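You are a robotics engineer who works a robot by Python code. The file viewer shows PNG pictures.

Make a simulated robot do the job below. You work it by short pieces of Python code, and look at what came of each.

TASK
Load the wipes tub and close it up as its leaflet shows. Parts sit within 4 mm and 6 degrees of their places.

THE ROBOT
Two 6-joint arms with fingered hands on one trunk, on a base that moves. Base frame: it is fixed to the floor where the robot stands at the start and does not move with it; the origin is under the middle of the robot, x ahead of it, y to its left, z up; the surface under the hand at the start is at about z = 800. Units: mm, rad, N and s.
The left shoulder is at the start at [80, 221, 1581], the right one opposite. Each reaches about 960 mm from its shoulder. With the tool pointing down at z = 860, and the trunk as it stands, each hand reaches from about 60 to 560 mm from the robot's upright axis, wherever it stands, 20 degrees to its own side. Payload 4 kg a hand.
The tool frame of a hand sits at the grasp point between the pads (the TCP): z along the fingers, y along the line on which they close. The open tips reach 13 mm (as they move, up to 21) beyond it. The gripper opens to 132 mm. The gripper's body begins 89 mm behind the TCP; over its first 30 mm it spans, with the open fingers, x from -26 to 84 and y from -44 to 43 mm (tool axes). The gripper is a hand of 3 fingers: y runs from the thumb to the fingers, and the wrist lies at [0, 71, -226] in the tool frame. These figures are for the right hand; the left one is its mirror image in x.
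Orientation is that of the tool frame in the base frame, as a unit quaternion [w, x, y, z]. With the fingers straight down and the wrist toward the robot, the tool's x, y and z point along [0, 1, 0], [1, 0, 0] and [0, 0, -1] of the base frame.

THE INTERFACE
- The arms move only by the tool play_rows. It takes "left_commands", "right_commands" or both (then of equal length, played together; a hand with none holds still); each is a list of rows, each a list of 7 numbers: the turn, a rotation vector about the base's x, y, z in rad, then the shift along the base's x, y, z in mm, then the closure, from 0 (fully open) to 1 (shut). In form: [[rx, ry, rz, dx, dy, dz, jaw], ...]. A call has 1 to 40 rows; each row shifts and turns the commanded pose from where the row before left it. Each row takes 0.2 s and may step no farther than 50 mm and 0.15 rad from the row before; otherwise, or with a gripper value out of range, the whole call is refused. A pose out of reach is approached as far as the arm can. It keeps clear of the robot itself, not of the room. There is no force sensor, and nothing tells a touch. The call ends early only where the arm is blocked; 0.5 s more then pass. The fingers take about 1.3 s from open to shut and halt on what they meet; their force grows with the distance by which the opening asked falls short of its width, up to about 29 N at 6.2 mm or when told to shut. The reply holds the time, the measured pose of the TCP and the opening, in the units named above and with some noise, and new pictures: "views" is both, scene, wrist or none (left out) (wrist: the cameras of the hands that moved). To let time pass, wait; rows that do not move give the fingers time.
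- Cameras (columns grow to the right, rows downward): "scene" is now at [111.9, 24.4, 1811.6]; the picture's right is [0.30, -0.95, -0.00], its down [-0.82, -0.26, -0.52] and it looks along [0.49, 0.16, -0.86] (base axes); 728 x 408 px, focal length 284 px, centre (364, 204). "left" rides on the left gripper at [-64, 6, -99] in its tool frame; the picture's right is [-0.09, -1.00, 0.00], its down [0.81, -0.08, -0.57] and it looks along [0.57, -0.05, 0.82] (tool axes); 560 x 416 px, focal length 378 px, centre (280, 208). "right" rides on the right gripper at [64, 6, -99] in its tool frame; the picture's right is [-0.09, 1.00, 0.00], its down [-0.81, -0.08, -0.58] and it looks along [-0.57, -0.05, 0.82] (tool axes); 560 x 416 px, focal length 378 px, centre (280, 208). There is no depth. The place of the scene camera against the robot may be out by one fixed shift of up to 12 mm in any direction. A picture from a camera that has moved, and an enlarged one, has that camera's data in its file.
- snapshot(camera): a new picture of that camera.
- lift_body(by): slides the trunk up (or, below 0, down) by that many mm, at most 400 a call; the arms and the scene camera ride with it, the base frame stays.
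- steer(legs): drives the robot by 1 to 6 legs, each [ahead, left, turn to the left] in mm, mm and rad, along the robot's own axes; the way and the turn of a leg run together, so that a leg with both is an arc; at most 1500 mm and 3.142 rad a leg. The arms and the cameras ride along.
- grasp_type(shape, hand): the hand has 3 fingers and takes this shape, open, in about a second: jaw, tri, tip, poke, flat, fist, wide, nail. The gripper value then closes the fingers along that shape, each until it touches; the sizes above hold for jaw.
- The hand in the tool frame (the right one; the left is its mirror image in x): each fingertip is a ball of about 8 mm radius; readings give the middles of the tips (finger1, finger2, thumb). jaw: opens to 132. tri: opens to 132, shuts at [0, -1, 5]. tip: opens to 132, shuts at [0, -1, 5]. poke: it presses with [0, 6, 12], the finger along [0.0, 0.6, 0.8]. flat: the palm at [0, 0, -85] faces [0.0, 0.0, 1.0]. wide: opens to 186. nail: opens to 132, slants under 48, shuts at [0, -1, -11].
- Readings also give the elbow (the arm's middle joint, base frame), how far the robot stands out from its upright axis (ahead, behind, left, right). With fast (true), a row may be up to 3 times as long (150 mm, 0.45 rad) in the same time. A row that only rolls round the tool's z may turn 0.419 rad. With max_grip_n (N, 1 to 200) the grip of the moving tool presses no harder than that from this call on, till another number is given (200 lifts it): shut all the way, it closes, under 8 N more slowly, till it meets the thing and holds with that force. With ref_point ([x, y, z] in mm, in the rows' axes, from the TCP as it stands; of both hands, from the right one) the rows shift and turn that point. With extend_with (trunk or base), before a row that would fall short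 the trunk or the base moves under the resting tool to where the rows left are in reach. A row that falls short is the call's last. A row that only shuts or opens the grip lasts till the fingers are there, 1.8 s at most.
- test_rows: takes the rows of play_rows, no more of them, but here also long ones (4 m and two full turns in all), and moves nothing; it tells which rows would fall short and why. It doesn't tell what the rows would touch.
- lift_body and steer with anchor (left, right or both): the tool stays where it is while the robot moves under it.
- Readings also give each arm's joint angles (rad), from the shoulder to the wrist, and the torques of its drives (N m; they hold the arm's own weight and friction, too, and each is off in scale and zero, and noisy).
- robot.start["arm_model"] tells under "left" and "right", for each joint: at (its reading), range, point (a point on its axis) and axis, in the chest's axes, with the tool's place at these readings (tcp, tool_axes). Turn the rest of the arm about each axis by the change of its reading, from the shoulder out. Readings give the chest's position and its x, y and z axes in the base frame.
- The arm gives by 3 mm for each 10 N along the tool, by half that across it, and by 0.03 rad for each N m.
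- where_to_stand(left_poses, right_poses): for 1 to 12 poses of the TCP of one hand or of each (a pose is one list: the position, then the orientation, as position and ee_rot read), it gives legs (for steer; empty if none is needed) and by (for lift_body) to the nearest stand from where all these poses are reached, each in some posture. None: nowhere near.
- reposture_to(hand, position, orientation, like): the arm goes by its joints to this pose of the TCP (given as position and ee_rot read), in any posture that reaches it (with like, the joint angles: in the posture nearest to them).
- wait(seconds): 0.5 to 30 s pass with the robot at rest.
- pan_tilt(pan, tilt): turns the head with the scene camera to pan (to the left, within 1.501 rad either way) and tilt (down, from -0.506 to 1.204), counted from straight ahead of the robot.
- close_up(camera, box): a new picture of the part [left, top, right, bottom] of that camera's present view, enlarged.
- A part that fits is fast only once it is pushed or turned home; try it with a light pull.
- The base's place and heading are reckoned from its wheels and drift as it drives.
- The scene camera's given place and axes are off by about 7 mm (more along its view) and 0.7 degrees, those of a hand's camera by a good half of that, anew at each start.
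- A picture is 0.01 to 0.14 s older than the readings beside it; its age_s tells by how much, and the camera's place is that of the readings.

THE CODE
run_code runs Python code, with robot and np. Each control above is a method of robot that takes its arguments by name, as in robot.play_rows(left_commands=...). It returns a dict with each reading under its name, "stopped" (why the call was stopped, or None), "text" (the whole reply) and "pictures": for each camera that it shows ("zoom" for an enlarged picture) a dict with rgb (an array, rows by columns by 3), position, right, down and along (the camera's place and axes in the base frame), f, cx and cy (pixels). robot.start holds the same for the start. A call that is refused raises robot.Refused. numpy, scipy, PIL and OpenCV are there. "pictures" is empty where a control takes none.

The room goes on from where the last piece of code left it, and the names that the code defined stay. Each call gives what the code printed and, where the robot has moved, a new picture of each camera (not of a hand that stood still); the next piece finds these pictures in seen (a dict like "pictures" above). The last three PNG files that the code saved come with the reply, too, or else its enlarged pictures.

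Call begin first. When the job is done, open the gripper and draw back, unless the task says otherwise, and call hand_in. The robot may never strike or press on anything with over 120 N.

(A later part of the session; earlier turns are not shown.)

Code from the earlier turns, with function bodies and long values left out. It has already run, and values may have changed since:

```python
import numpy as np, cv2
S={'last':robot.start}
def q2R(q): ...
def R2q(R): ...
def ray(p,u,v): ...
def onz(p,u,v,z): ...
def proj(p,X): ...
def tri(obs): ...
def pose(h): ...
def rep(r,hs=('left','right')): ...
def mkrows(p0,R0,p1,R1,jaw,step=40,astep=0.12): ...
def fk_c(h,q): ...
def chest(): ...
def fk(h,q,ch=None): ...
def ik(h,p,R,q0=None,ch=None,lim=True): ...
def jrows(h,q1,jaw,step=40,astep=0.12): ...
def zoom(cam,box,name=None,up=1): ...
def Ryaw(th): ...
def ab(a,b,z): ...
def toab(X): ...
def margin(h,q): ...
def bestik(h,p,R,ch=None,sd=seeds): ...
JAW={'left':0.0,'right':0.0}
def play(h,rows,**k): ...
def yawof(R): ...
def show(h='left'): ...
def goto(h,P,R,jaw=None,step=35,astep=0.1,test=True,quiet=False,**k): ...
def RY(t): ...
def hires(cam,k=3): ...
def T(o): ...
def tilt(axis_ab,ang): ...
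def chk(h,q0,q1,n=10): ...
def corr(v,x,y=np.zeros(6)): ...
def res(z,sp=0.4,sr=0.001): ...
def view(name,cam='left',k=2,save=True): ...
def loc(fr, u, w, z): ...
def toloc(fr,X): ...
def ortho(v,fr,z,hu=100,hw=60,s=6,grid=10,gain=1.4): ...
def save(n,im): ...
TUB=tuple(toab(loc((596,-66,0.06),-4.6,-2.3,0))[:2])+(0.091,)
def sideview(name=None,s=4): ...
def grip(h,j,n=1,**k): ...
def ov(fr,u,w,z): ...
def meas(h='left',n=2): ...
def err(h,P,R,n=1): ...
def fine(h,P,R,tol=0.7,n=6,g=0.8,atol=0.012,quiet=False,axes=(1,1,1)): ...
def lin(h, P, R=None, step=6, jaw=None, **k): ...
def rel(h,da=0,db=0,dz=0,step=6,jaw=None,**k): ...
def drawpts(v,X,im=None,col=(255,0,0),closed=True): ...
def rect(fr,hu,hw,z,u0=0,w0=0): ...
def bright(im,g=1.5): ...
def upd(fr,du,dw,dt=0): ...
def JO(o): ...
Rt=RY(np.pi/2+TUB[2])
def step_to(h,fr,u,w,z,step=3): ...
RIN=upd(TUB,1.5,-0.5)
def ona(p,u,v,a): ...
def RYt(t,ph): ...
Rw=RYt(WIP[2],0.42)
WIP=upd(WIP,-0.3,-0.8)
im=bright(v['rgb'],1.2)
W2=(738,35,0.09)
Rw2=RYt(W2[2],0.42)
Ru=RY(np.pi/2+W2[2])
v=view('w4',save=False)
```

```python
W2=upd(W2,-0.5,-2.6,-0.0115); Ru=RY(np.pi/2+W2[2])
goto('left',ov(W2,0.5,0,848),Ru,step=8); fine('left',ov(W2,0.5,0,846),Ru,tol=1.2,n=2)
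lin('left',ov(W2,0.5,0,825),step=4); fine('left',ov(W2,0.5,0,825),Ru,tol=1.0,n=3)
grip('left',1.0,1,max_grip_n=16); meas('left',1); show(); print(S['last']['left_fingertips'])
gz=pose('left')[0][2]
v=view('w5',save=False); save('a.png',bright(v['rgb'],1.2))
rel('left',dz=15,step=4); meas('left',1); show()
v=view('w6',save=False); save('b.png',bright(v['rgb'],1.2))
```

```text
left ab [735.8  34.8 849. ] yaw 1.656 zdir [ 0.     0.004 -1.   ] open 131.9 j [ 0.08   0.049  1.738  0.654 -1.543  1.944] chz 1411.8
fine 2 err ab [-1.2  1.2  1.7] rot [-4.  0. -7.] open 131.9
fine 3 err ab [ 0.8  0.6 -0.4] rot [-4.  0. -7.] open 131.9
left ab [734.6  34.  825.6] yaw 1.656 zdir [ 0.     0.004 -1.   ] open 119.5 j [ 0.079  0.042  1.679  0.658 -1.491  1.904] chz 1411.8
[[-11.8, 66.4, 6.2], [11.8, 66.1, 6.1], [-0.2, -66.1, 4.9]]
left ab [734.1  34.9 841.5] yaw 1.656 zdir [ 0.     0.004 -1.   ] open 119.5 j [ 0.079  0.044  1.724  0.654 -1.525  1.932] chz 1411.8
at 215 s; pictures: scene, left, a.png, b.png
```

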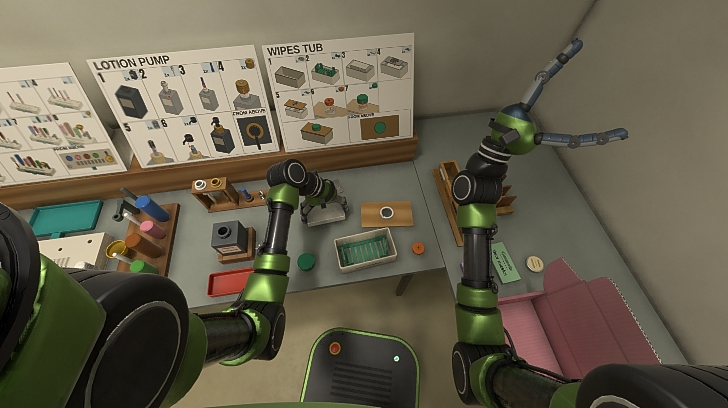

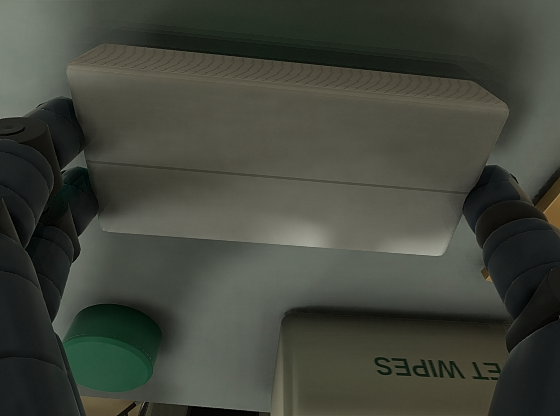

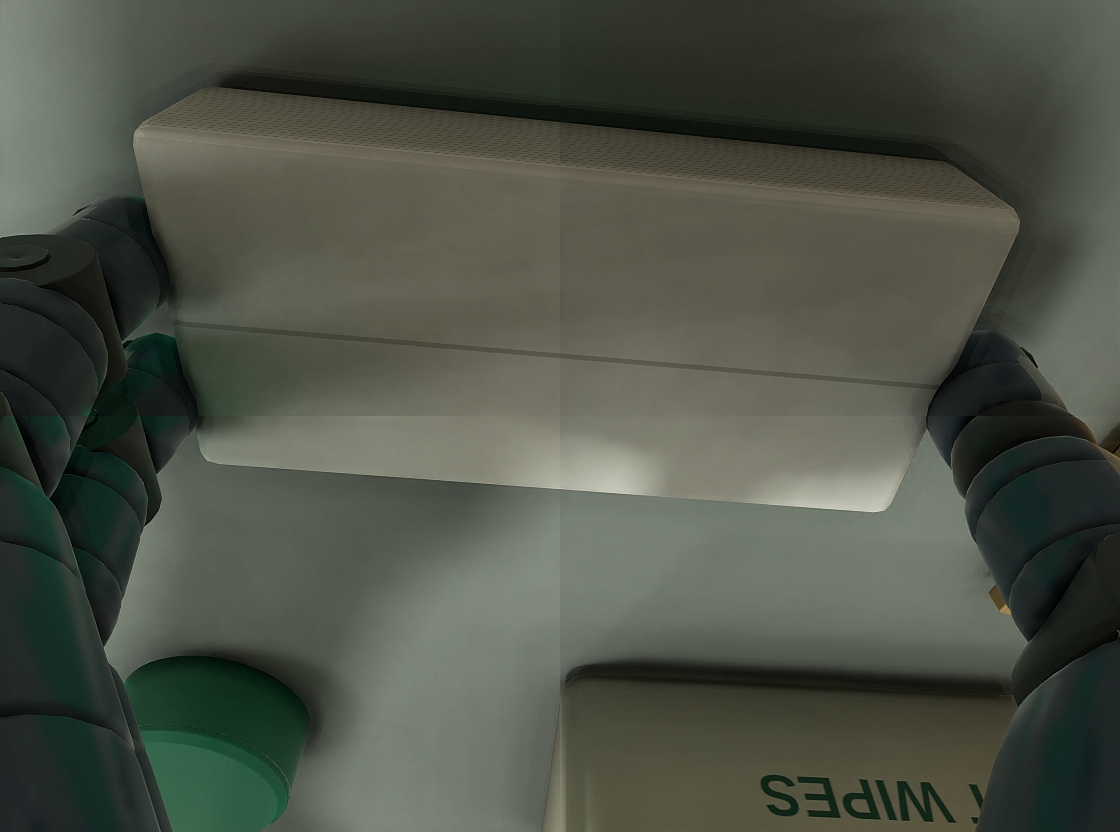

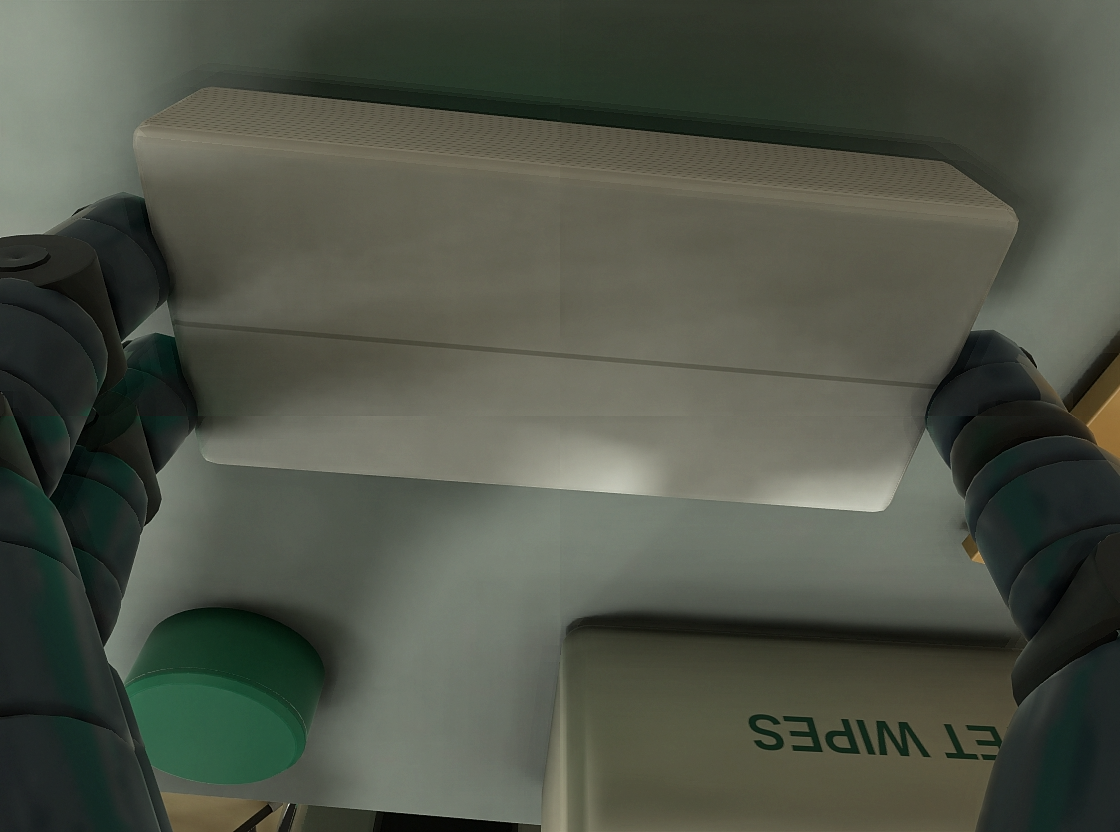

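```python
rel('left',dz=65,step=10)
Ri=RY(np.pi/2+RIN[2]+0.004)
goto('left',ov(RIN,0,0,905),Ri,step=15,astep=0.03); lin('left',ov(RIN,0,0,895),step=4); fine('left',ov(RIN,0,0,895),Ri,tol=1.0,n=2)
def wchk(name):
    v=view(name,save=False); p,R=pose('left'); print(toloc(RIN,p),yawof(R)-np.pi/2-RIN[2])
    save('a.png',np.vstack([ortho(name,RIN,p[2]-1.1),ortho(name,RIN,846.5,gain=2)]))
    im=bright(v['rgb'],1.6)
    for su in (1,-1):
        drawpts(v,rect(RIN,1.5,20,851.5,u0=su*63.2),im)
        for sw in (1,-1): drawpts(v,rect(RIN,8.5,1.5,846.5,u0=su*48.5,w0=sw*30.6),im)
    drawpts(v,rect(TUB,80,42,863.7),im,(255,255,0))
    save('b.png',im)
wchk('w7')
```

```text
left ab [594.3 -70.6 901.1] yaw 1.666 zdir [ 0.001 -0.006 -1.   ] open 119.5 j [-0.358 -0.152  2.103  0.496 -1.44   2.391] chz 1411.0
fine 2 err ab [ 0.5  0.8 -0.7] rot [ 4. -0.  3.] open 119.5
[ -0.722  -0.59  895.7  ] 0.0007546043975527883
at 223 s; pictures: scene, left, a.png, b.png
```

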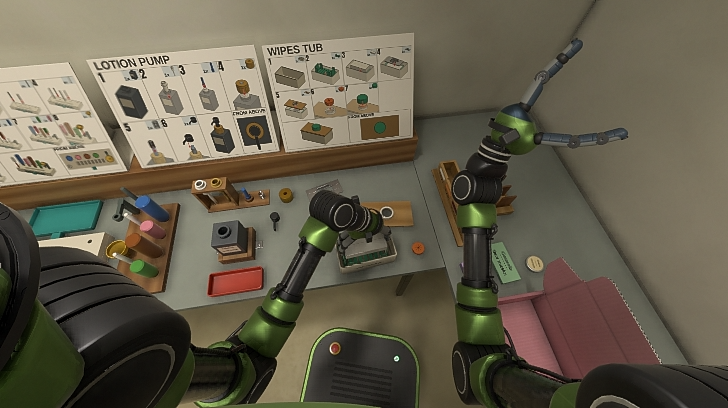

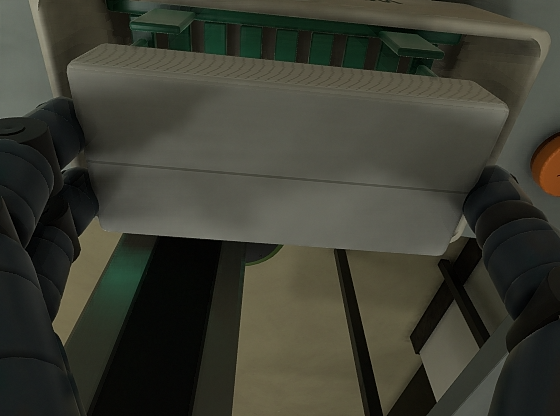

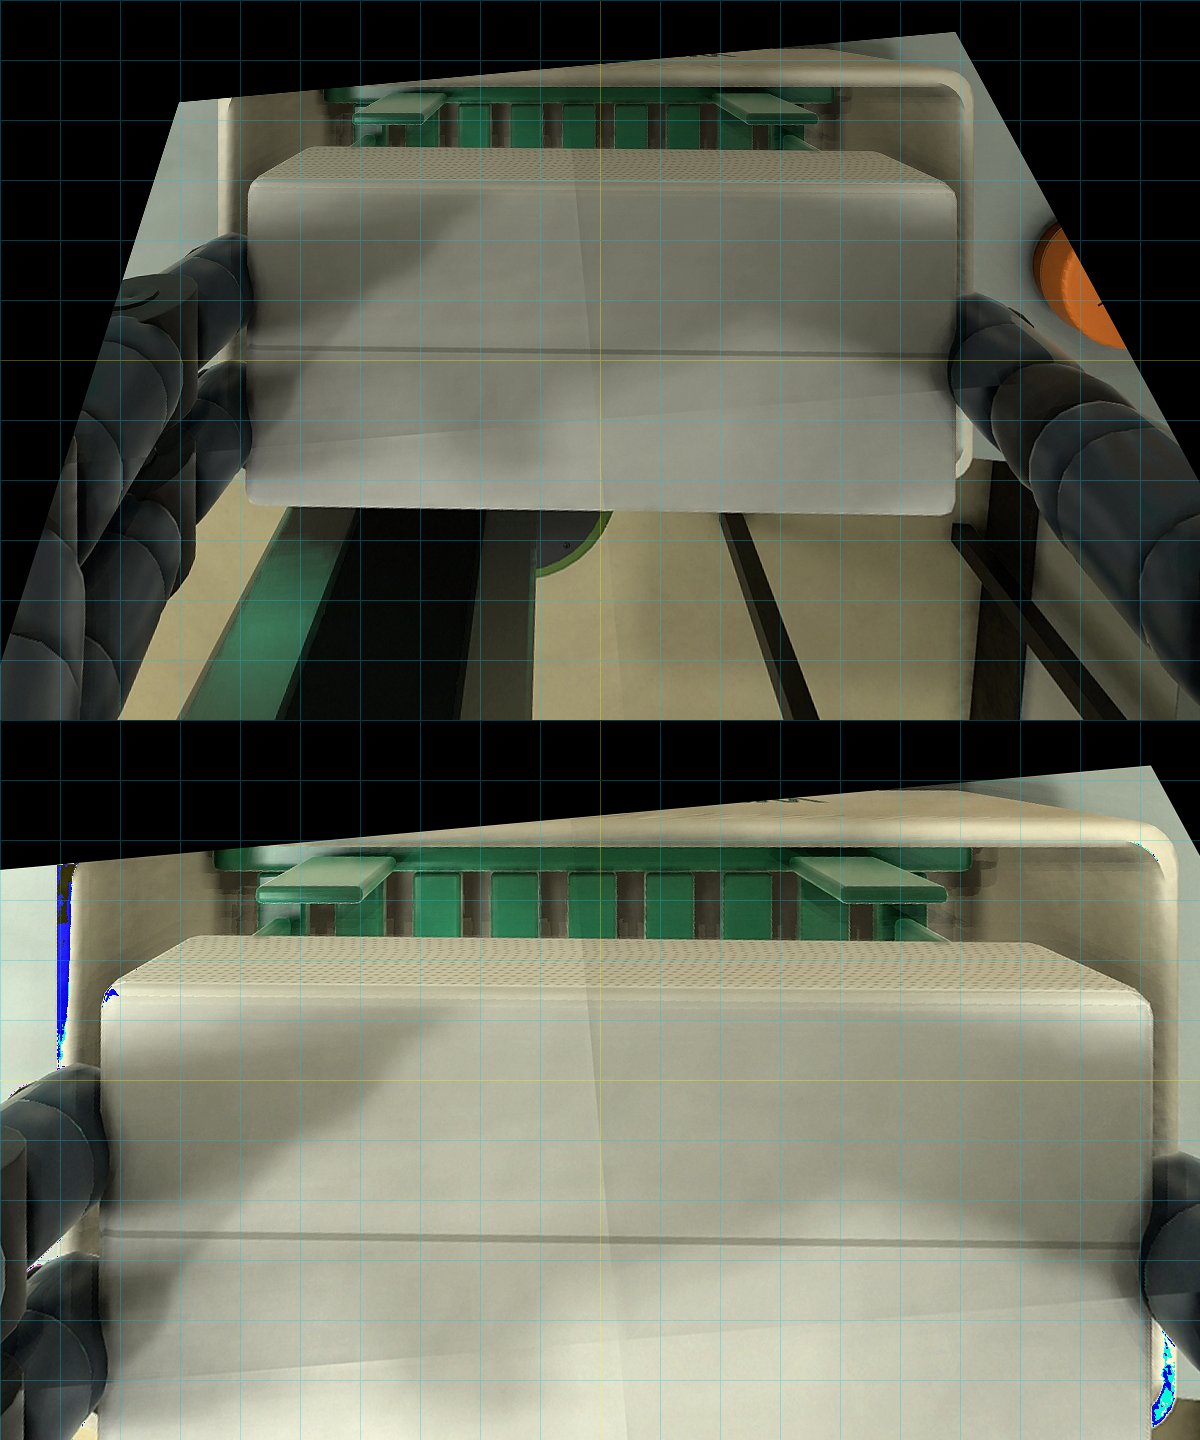

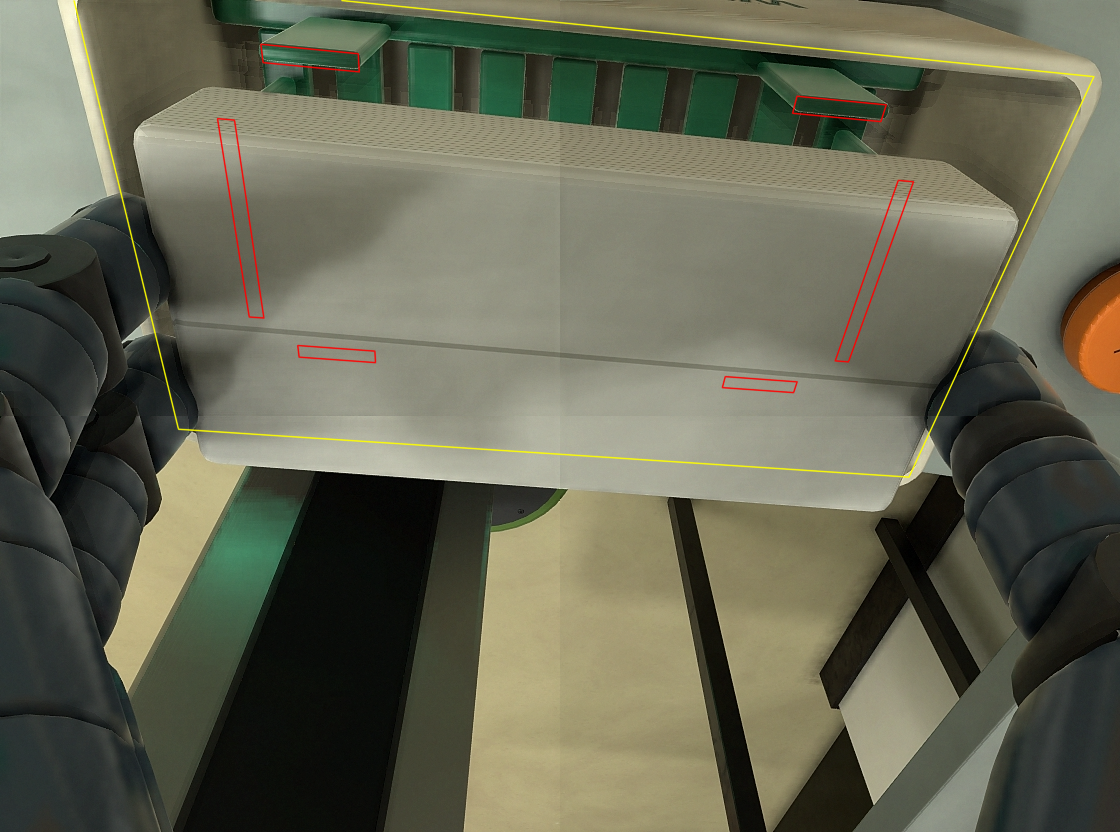

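```python
Ri=RY(np.pi/2+RIN[2]+0.014)
lin('left',ov(RIN,-0.6,-1.2,882),Ri,step=3); fine('left',ov(RIN,-0.6,-1.2,881),Ri,tol=0.8,n=3)
wchk('w8')
```

```text
fine 3 err ab [-1.4  0.2 -0.8] rot [-4. -2. -1.] open 117.5
[ -0.939   0.187 881.8  ] 0.014869889022932153
at 228 s; pictures: scene, left, a.png, b.png
```

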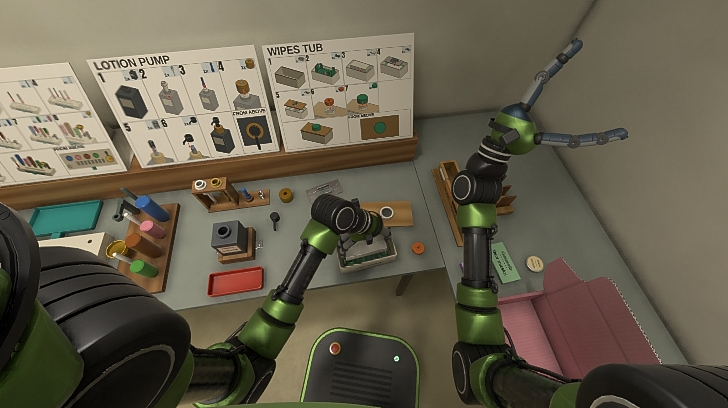

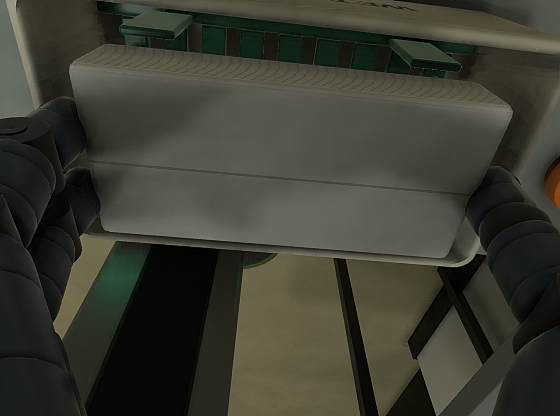

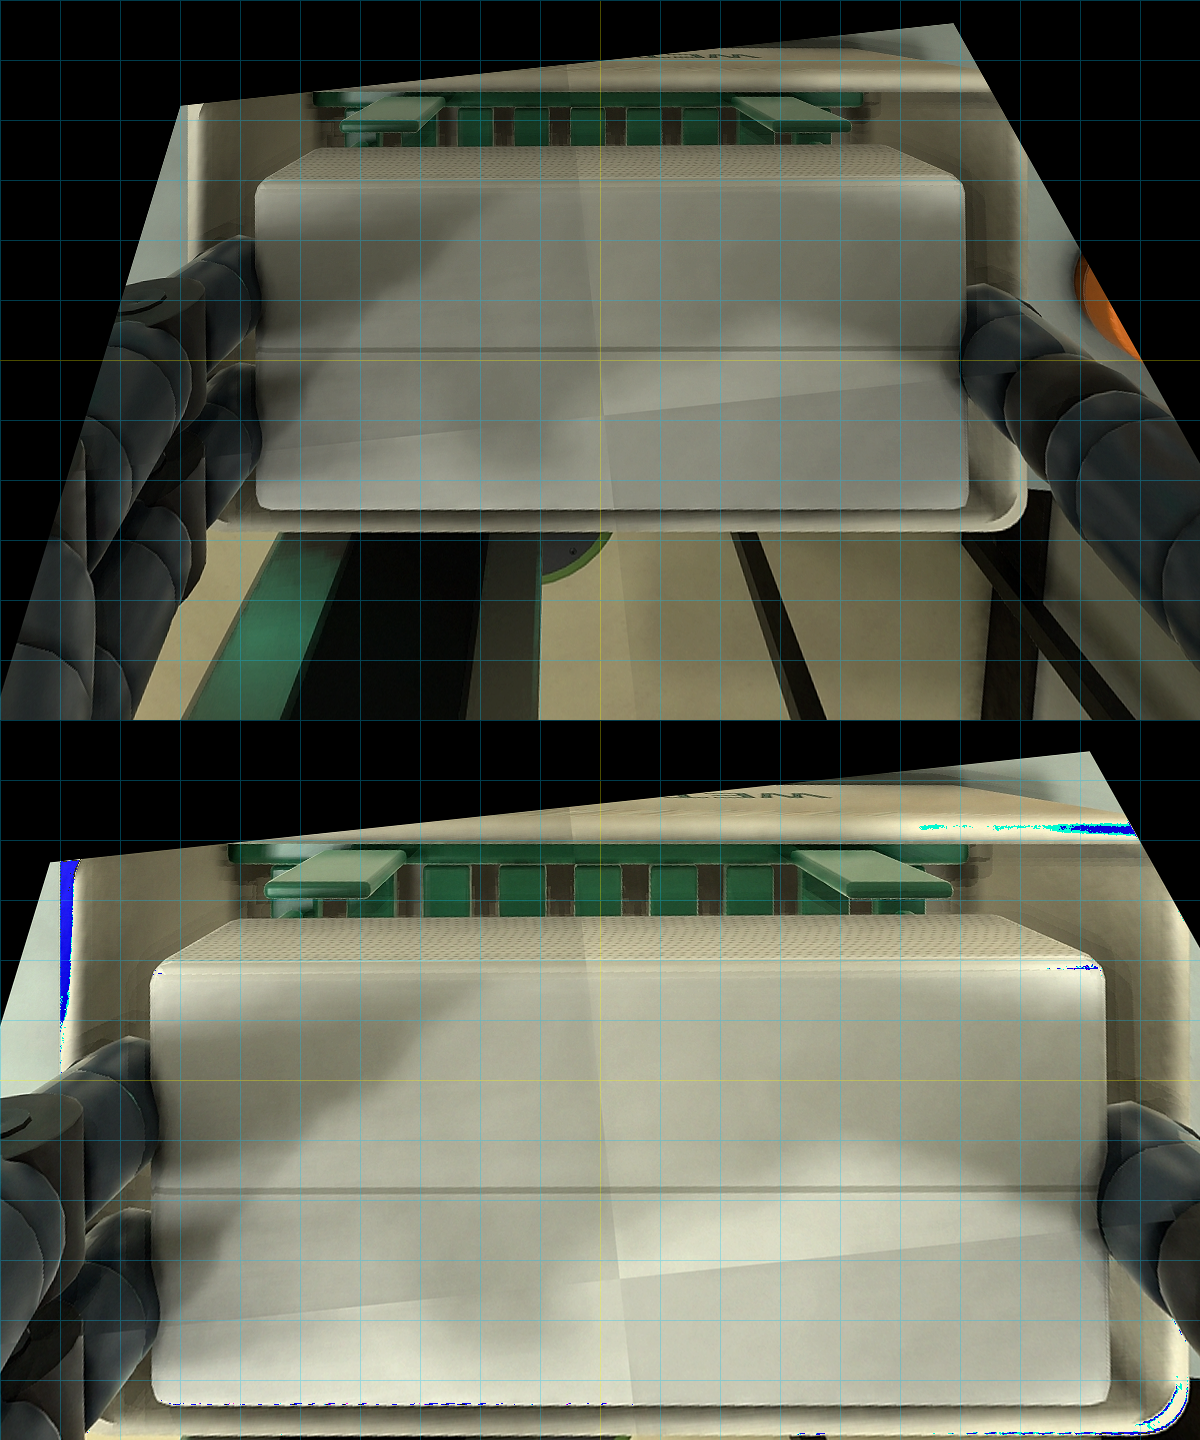

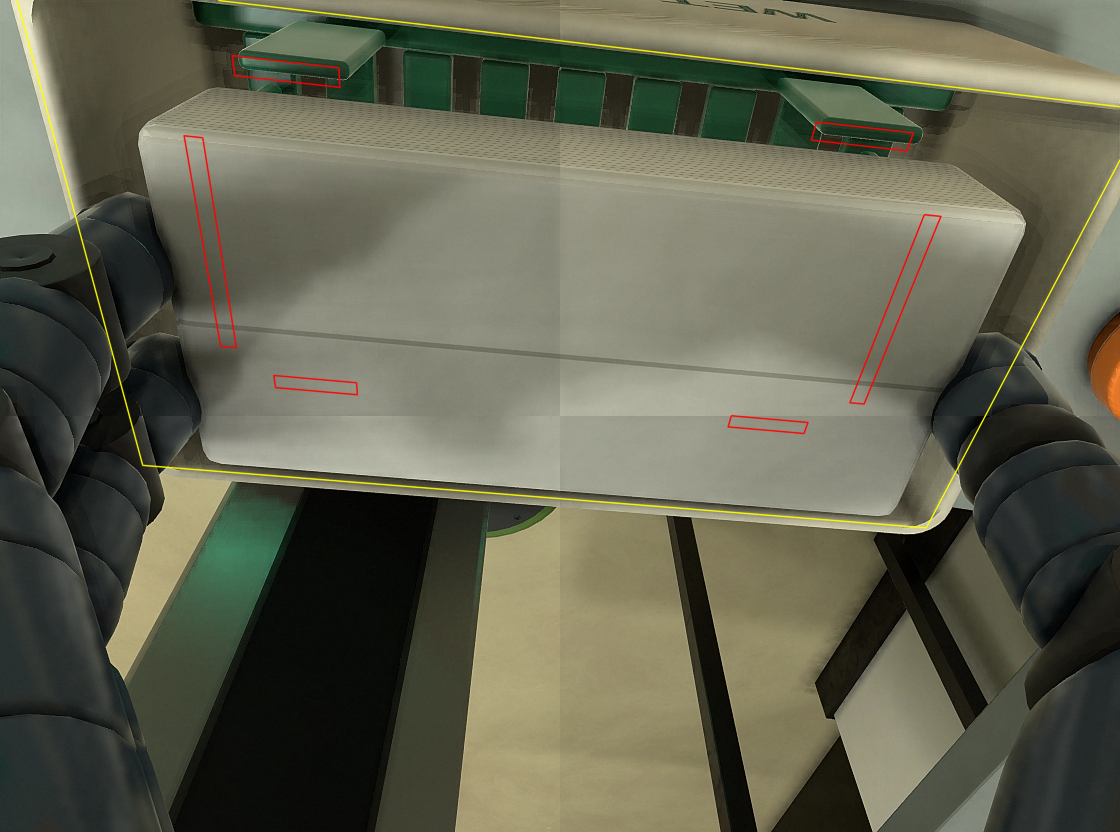

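```python
def dn(dz,n,h='left',**k):
    r=play(h,[[0,0,0,0,0,dz/n,JAW[h]]]*n,**k); meas(h,1); return r
dn(-7,3); print(toloc(RIN,pose('left')[0]))
wchk('w9')
```

```text
[ -1.184  -0.783 875.4  ]
[ -1.184  -0.783 875.4  ] 0.014869889022932153
at 229 s; pictures: scene, left, a.png, b.png
```

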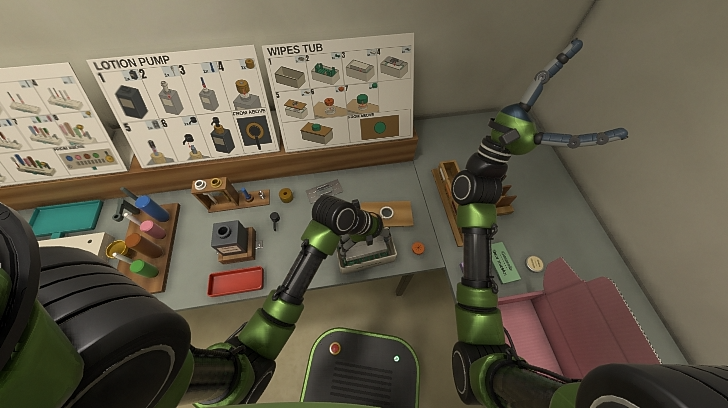

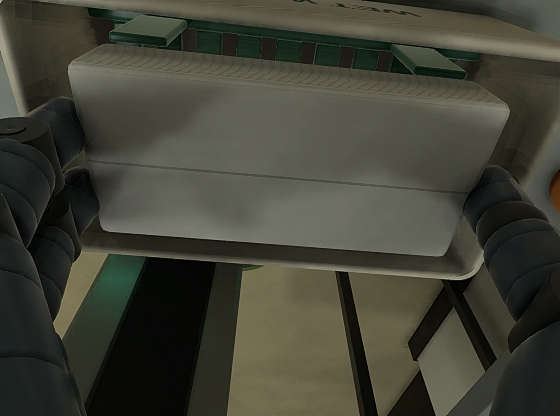

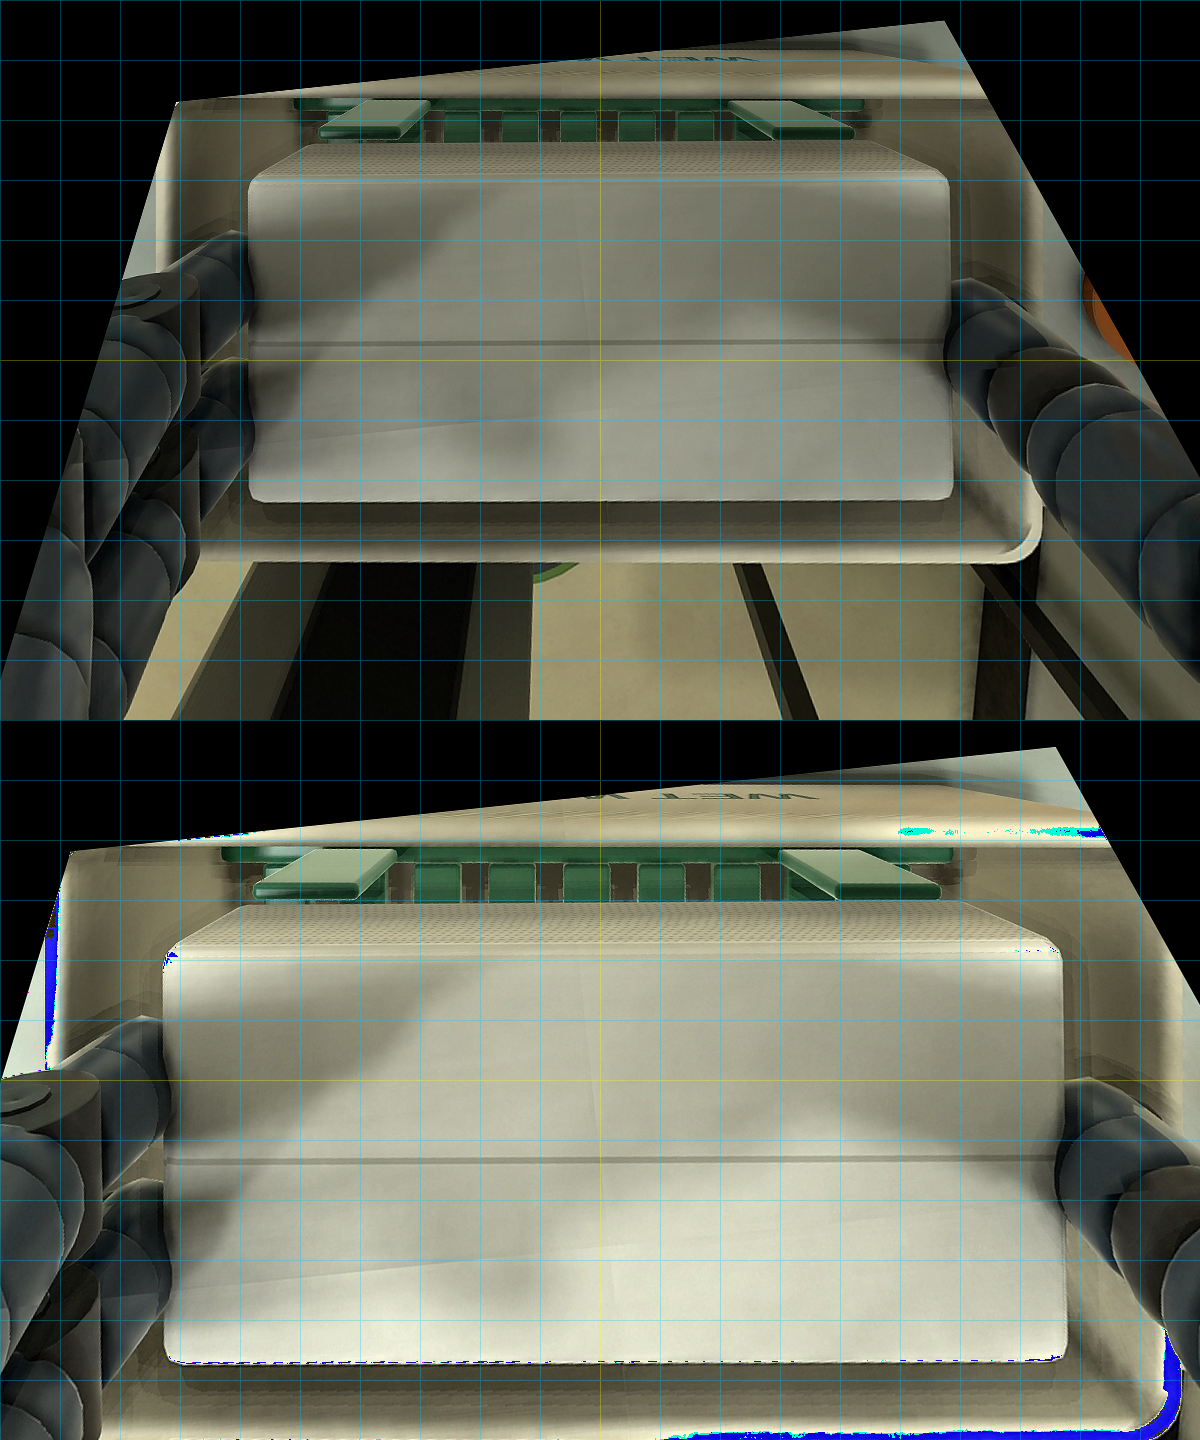

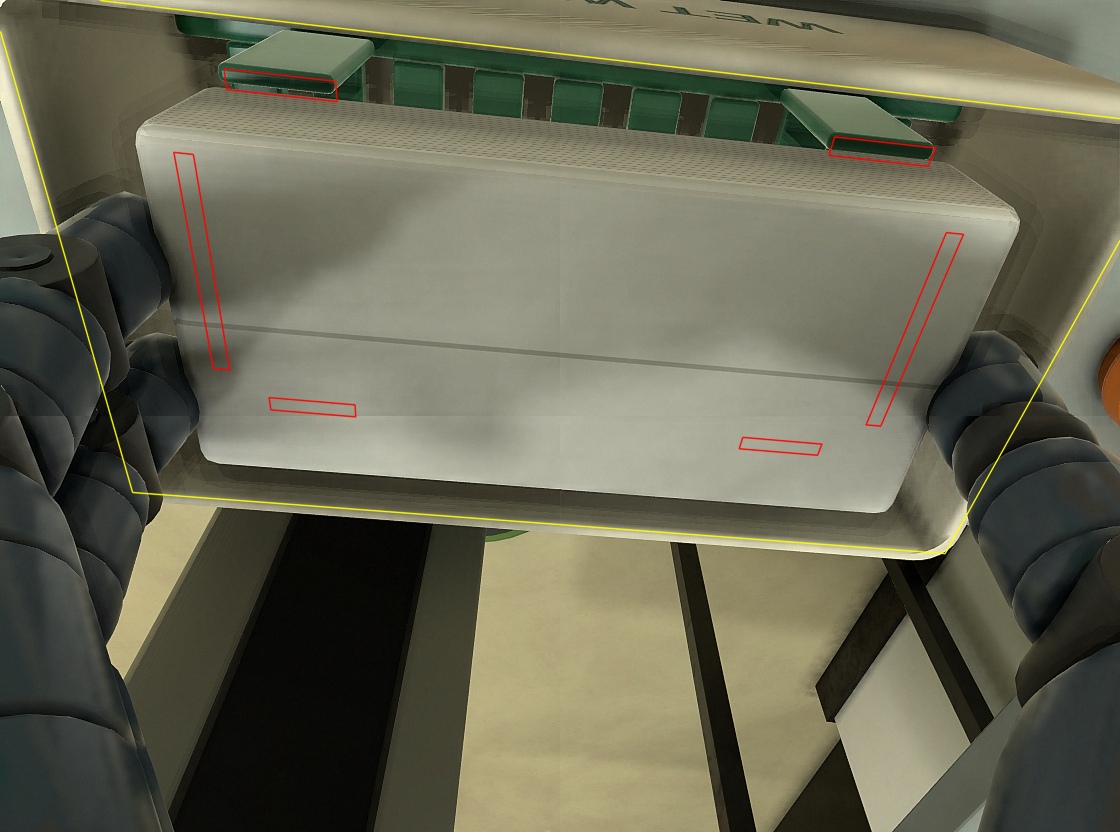

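```python
def mv(fr,du,dw,dz,n=1,h='left',w=(0,0,0),**k):
    d=loc(fr,du,dw,dz)-loc(fr,0,0,0)
    r=play(h,[[*(np.array(w)/n),*(d/n),JAW[h]]]*n,**k); meas(h,1); p,R=pose(h); print('at',toloc(fr,p).round(1),'open',S['last'][h+'_opening'],S['last'][h+'_fingertips'],'tq',S['last'][h+'_joint torques'])
mv(RIN,0,-1,0); mv(RIN,0,0,-6,3)
wchk('w10')
zoom('scene',[325,205,405,280],'c.png',1.5)
```

```text
at [ -0.5   0.  874.6] open 119.2 [[-11.8, 66.4, 6.2], [11.8, 66.1, 6.1], [0.3, -66.1, 5.5]] tq [0.6, 6.37, -1.27, 7.36, 0.73, 0.6, -0.11]
at [  0.4  -2.6 869.1] open 119.2 [[-11.8, 66.4, 6.2], [11.8, 66.1, 6.1], [0.3, -66.1, 5.5]] tq [0.83, 5.36, -0.87, 7.21, 0.63, 0.5, -0.16]
[  0.442  -2.596 869.1  ] 0.014869889022932153
at 232 s; pictures: scene, left, a.png, b.png, c.png
```

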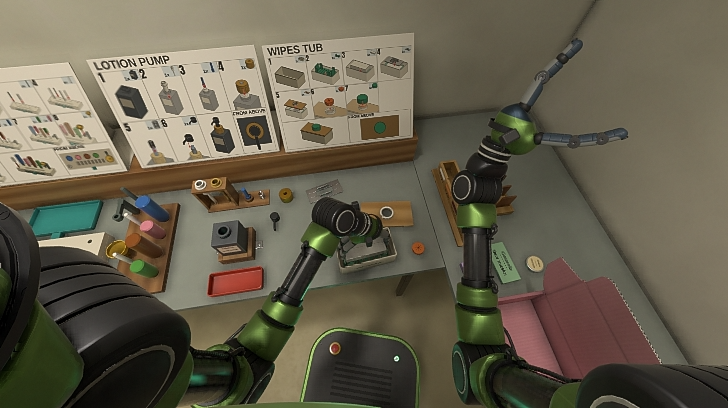

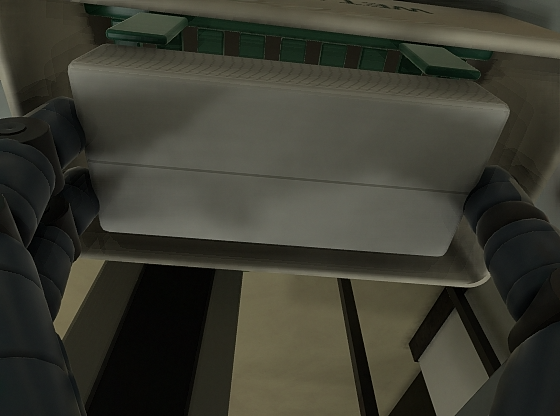

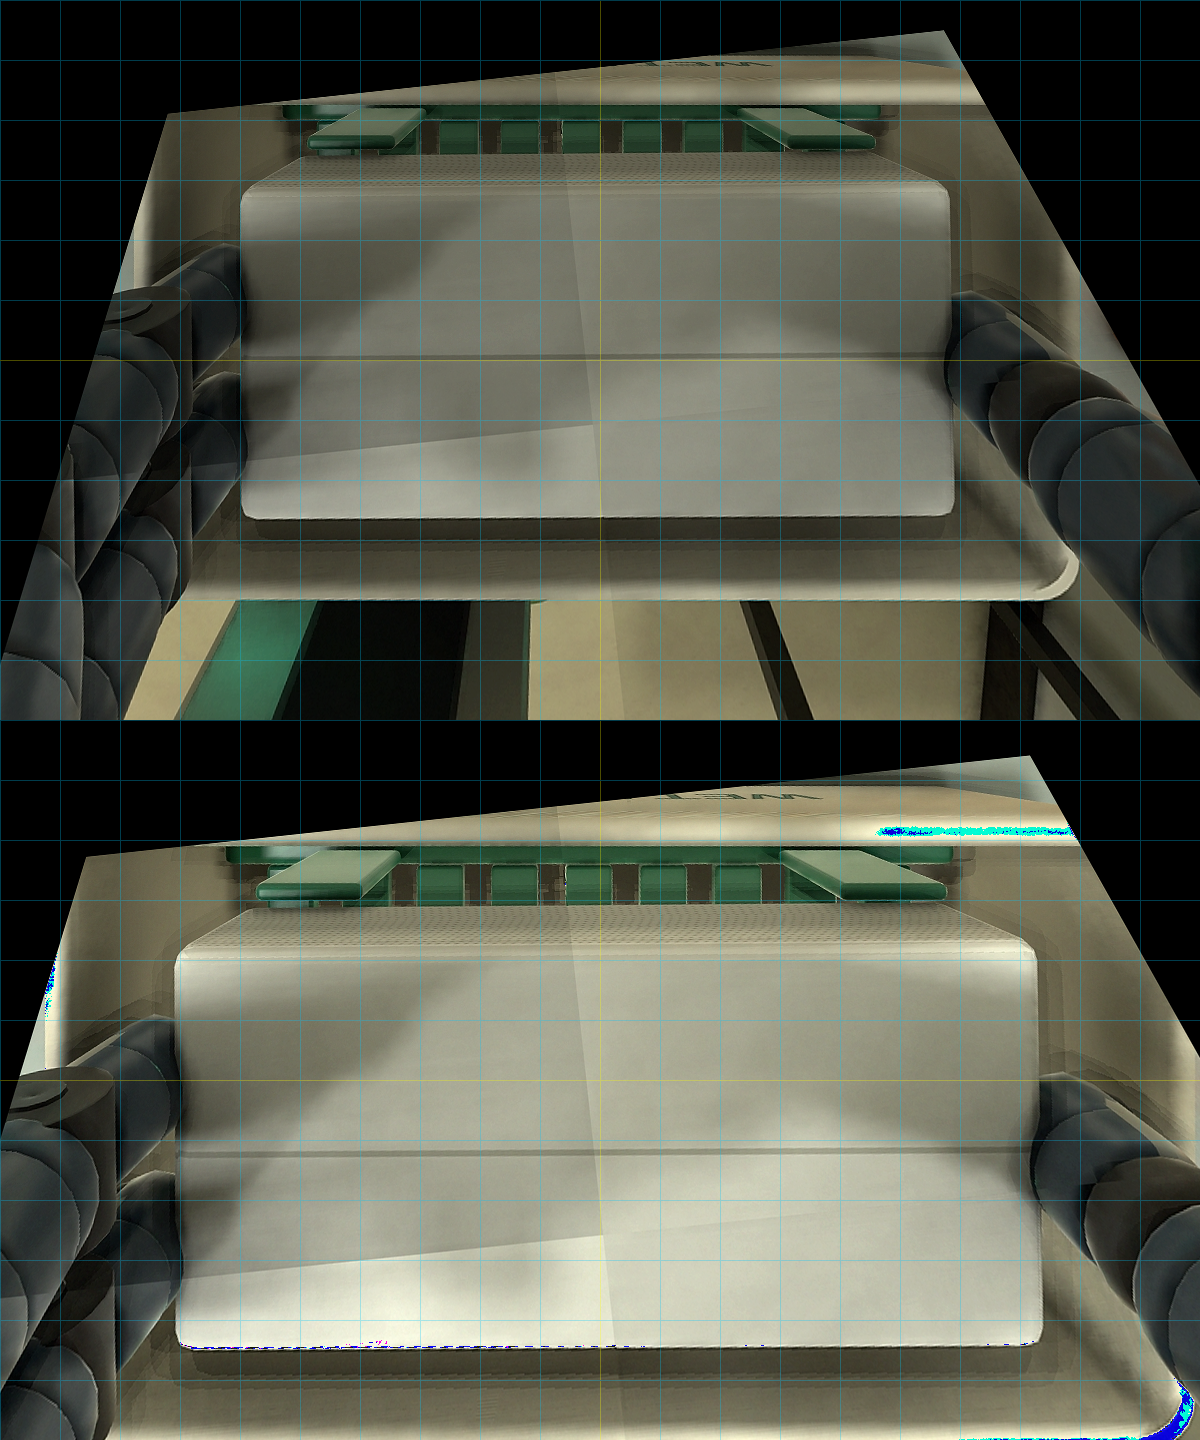

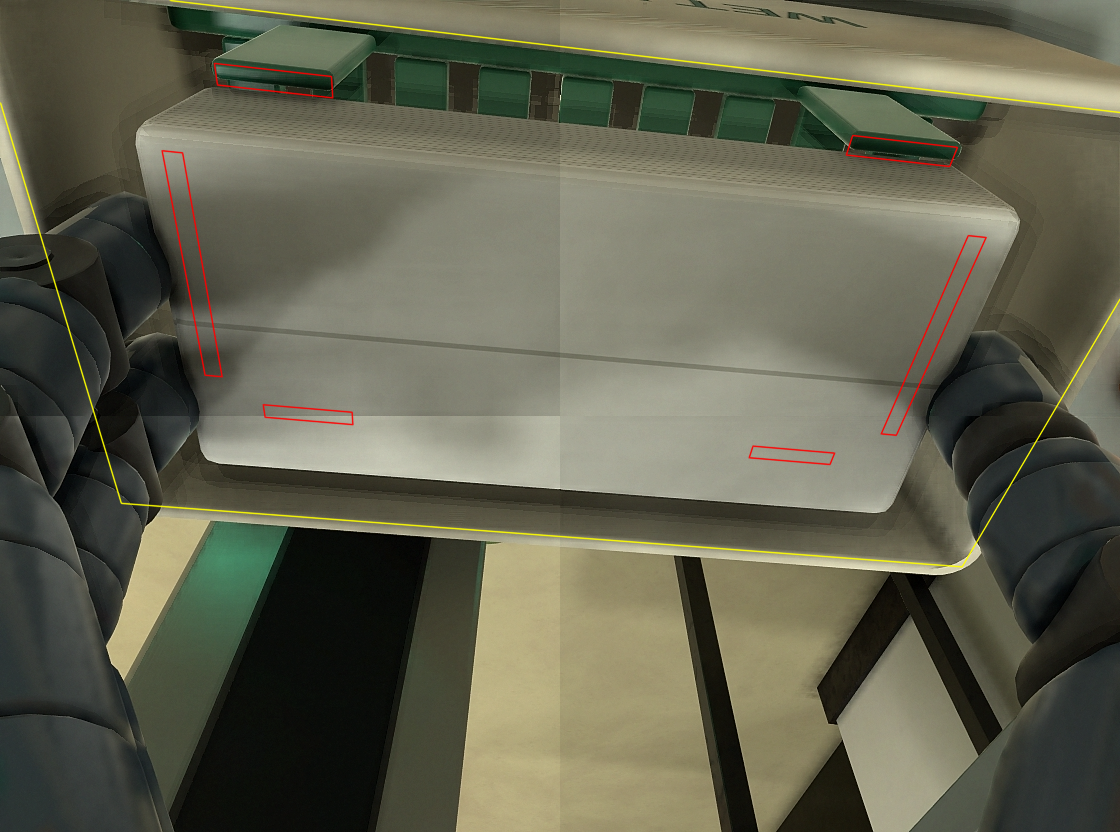

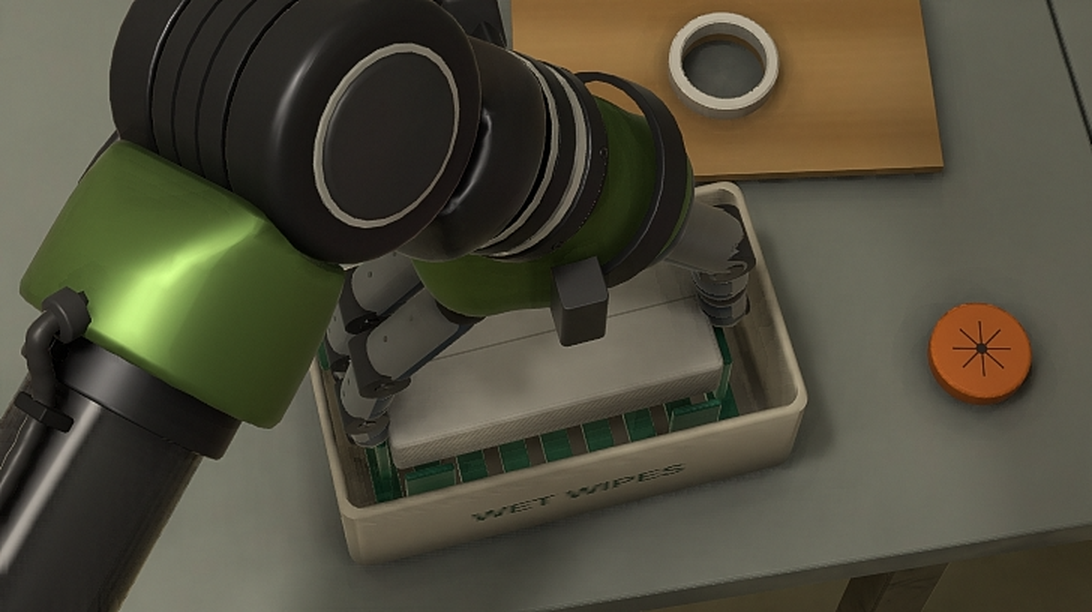

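```python
mv(RIN,0,0.3,-3.5,2)
v=view('w11',save=False); save('a.png',bright(v['rgb'],1.6))
zoom('scene',[325,205,405,280],'c.png',1.5)
```

```text
at [  0.5  -2.2 864.3] open 119.2 [[-11.8, 66.4, 6.2], [11.8, 66.1, 6.1], [0.3, -66.1, 5.5]] tq [-0.1, 6.07, -0.97, 6.77, 0.59, 0.55, -0.17]
at 233 s; pictures: scene, left, a.png, c.png
```

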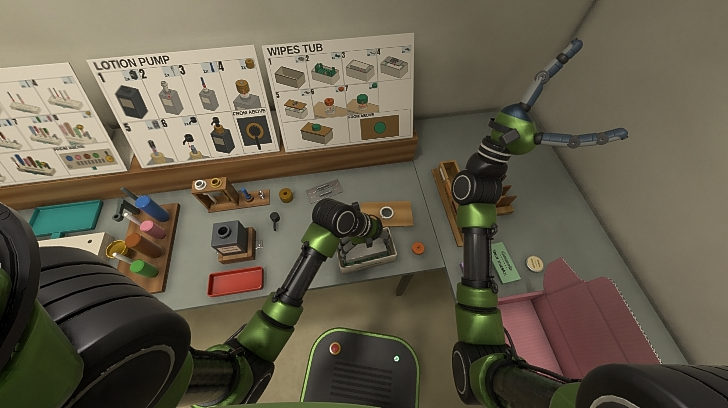

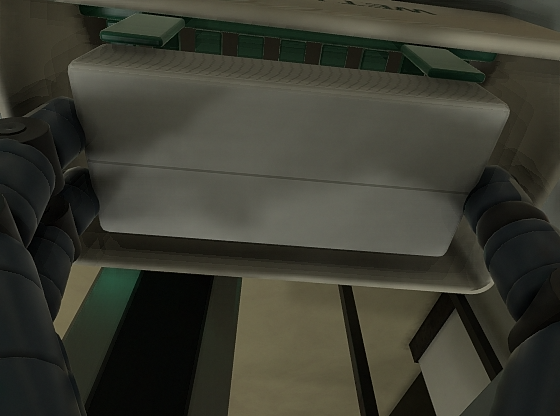

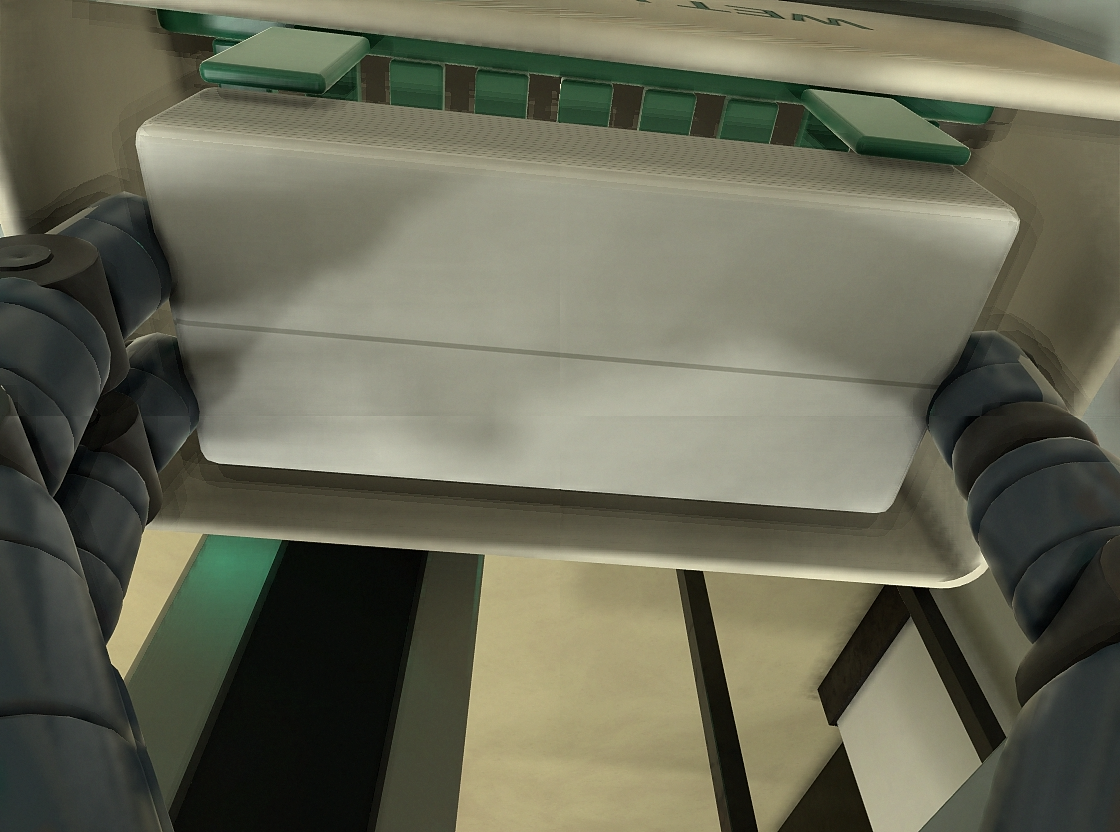

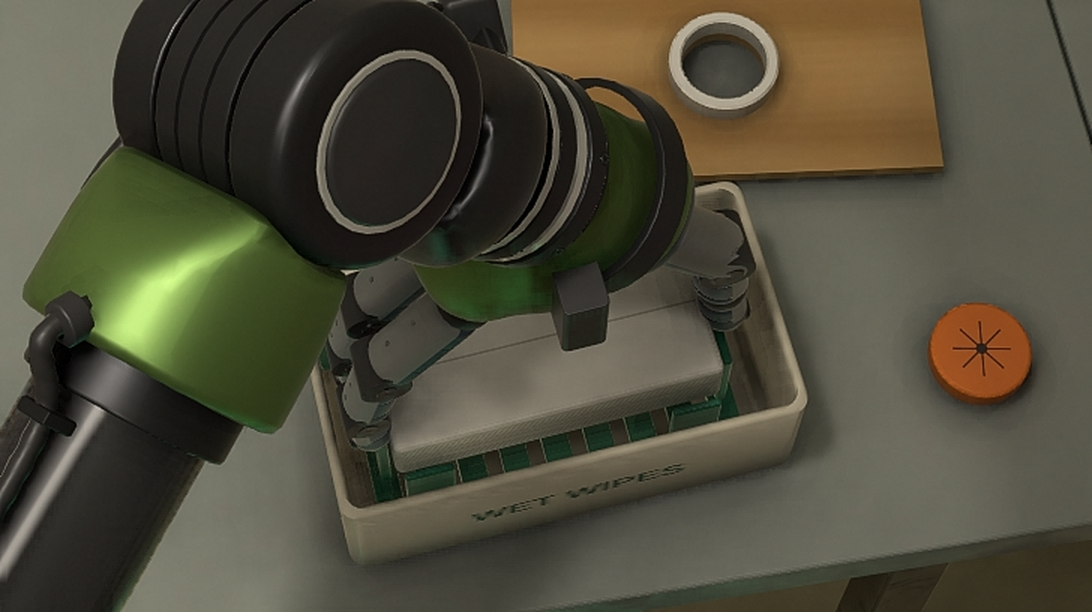

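```python
grip('left',JO(123),2); meas('left',1); print(S['last']['left_opening'],S['last']['left_fingertips'])
v=view('w12',save=False); save('a.png',bright(v['rgb'],1.6))
rel('left',dz=40,step=6)
goto('left',ov(TUB,0,15,930),tilt((0,1),-0.25)*Rt,jaw=0); meas('left',1); view('t4',save=False)
goto('left',ov(TUB,30,50,945),Rt); meas('left',1); view('t5',save=False)
save('b.png',np.vstack([ortho(k,RIN,836.5) for k in ('t4','t5')]))
save('c.png',np.vstack([ortho(k,TUB,863.7) for k in ('t4','t5')]))
```

```text
121.2 [[-11.7, 67.1, 6.5], [11.7, 68.6, 5.8], [0.6, -68.7, 4.3]]
left ab [609.4 -70.3 929. ] yaw 1.661 zdir [ 0.245 -0.    -0.969] open 131.9 j [-0.443 -0.218  2.222  0.319 -1.311  2.347] chz 1411.0
left ab [642.1 -37.5 944.4] yaw 1.665 zdir [ 0.001 -0.006 -1.   ] open 132.0 j [-0.188 -0.054  2.142  0.571 -1.634  2.327] chz 1411.0
at 241 s; pictures: scene, left, a.png, b.png, c.png
```

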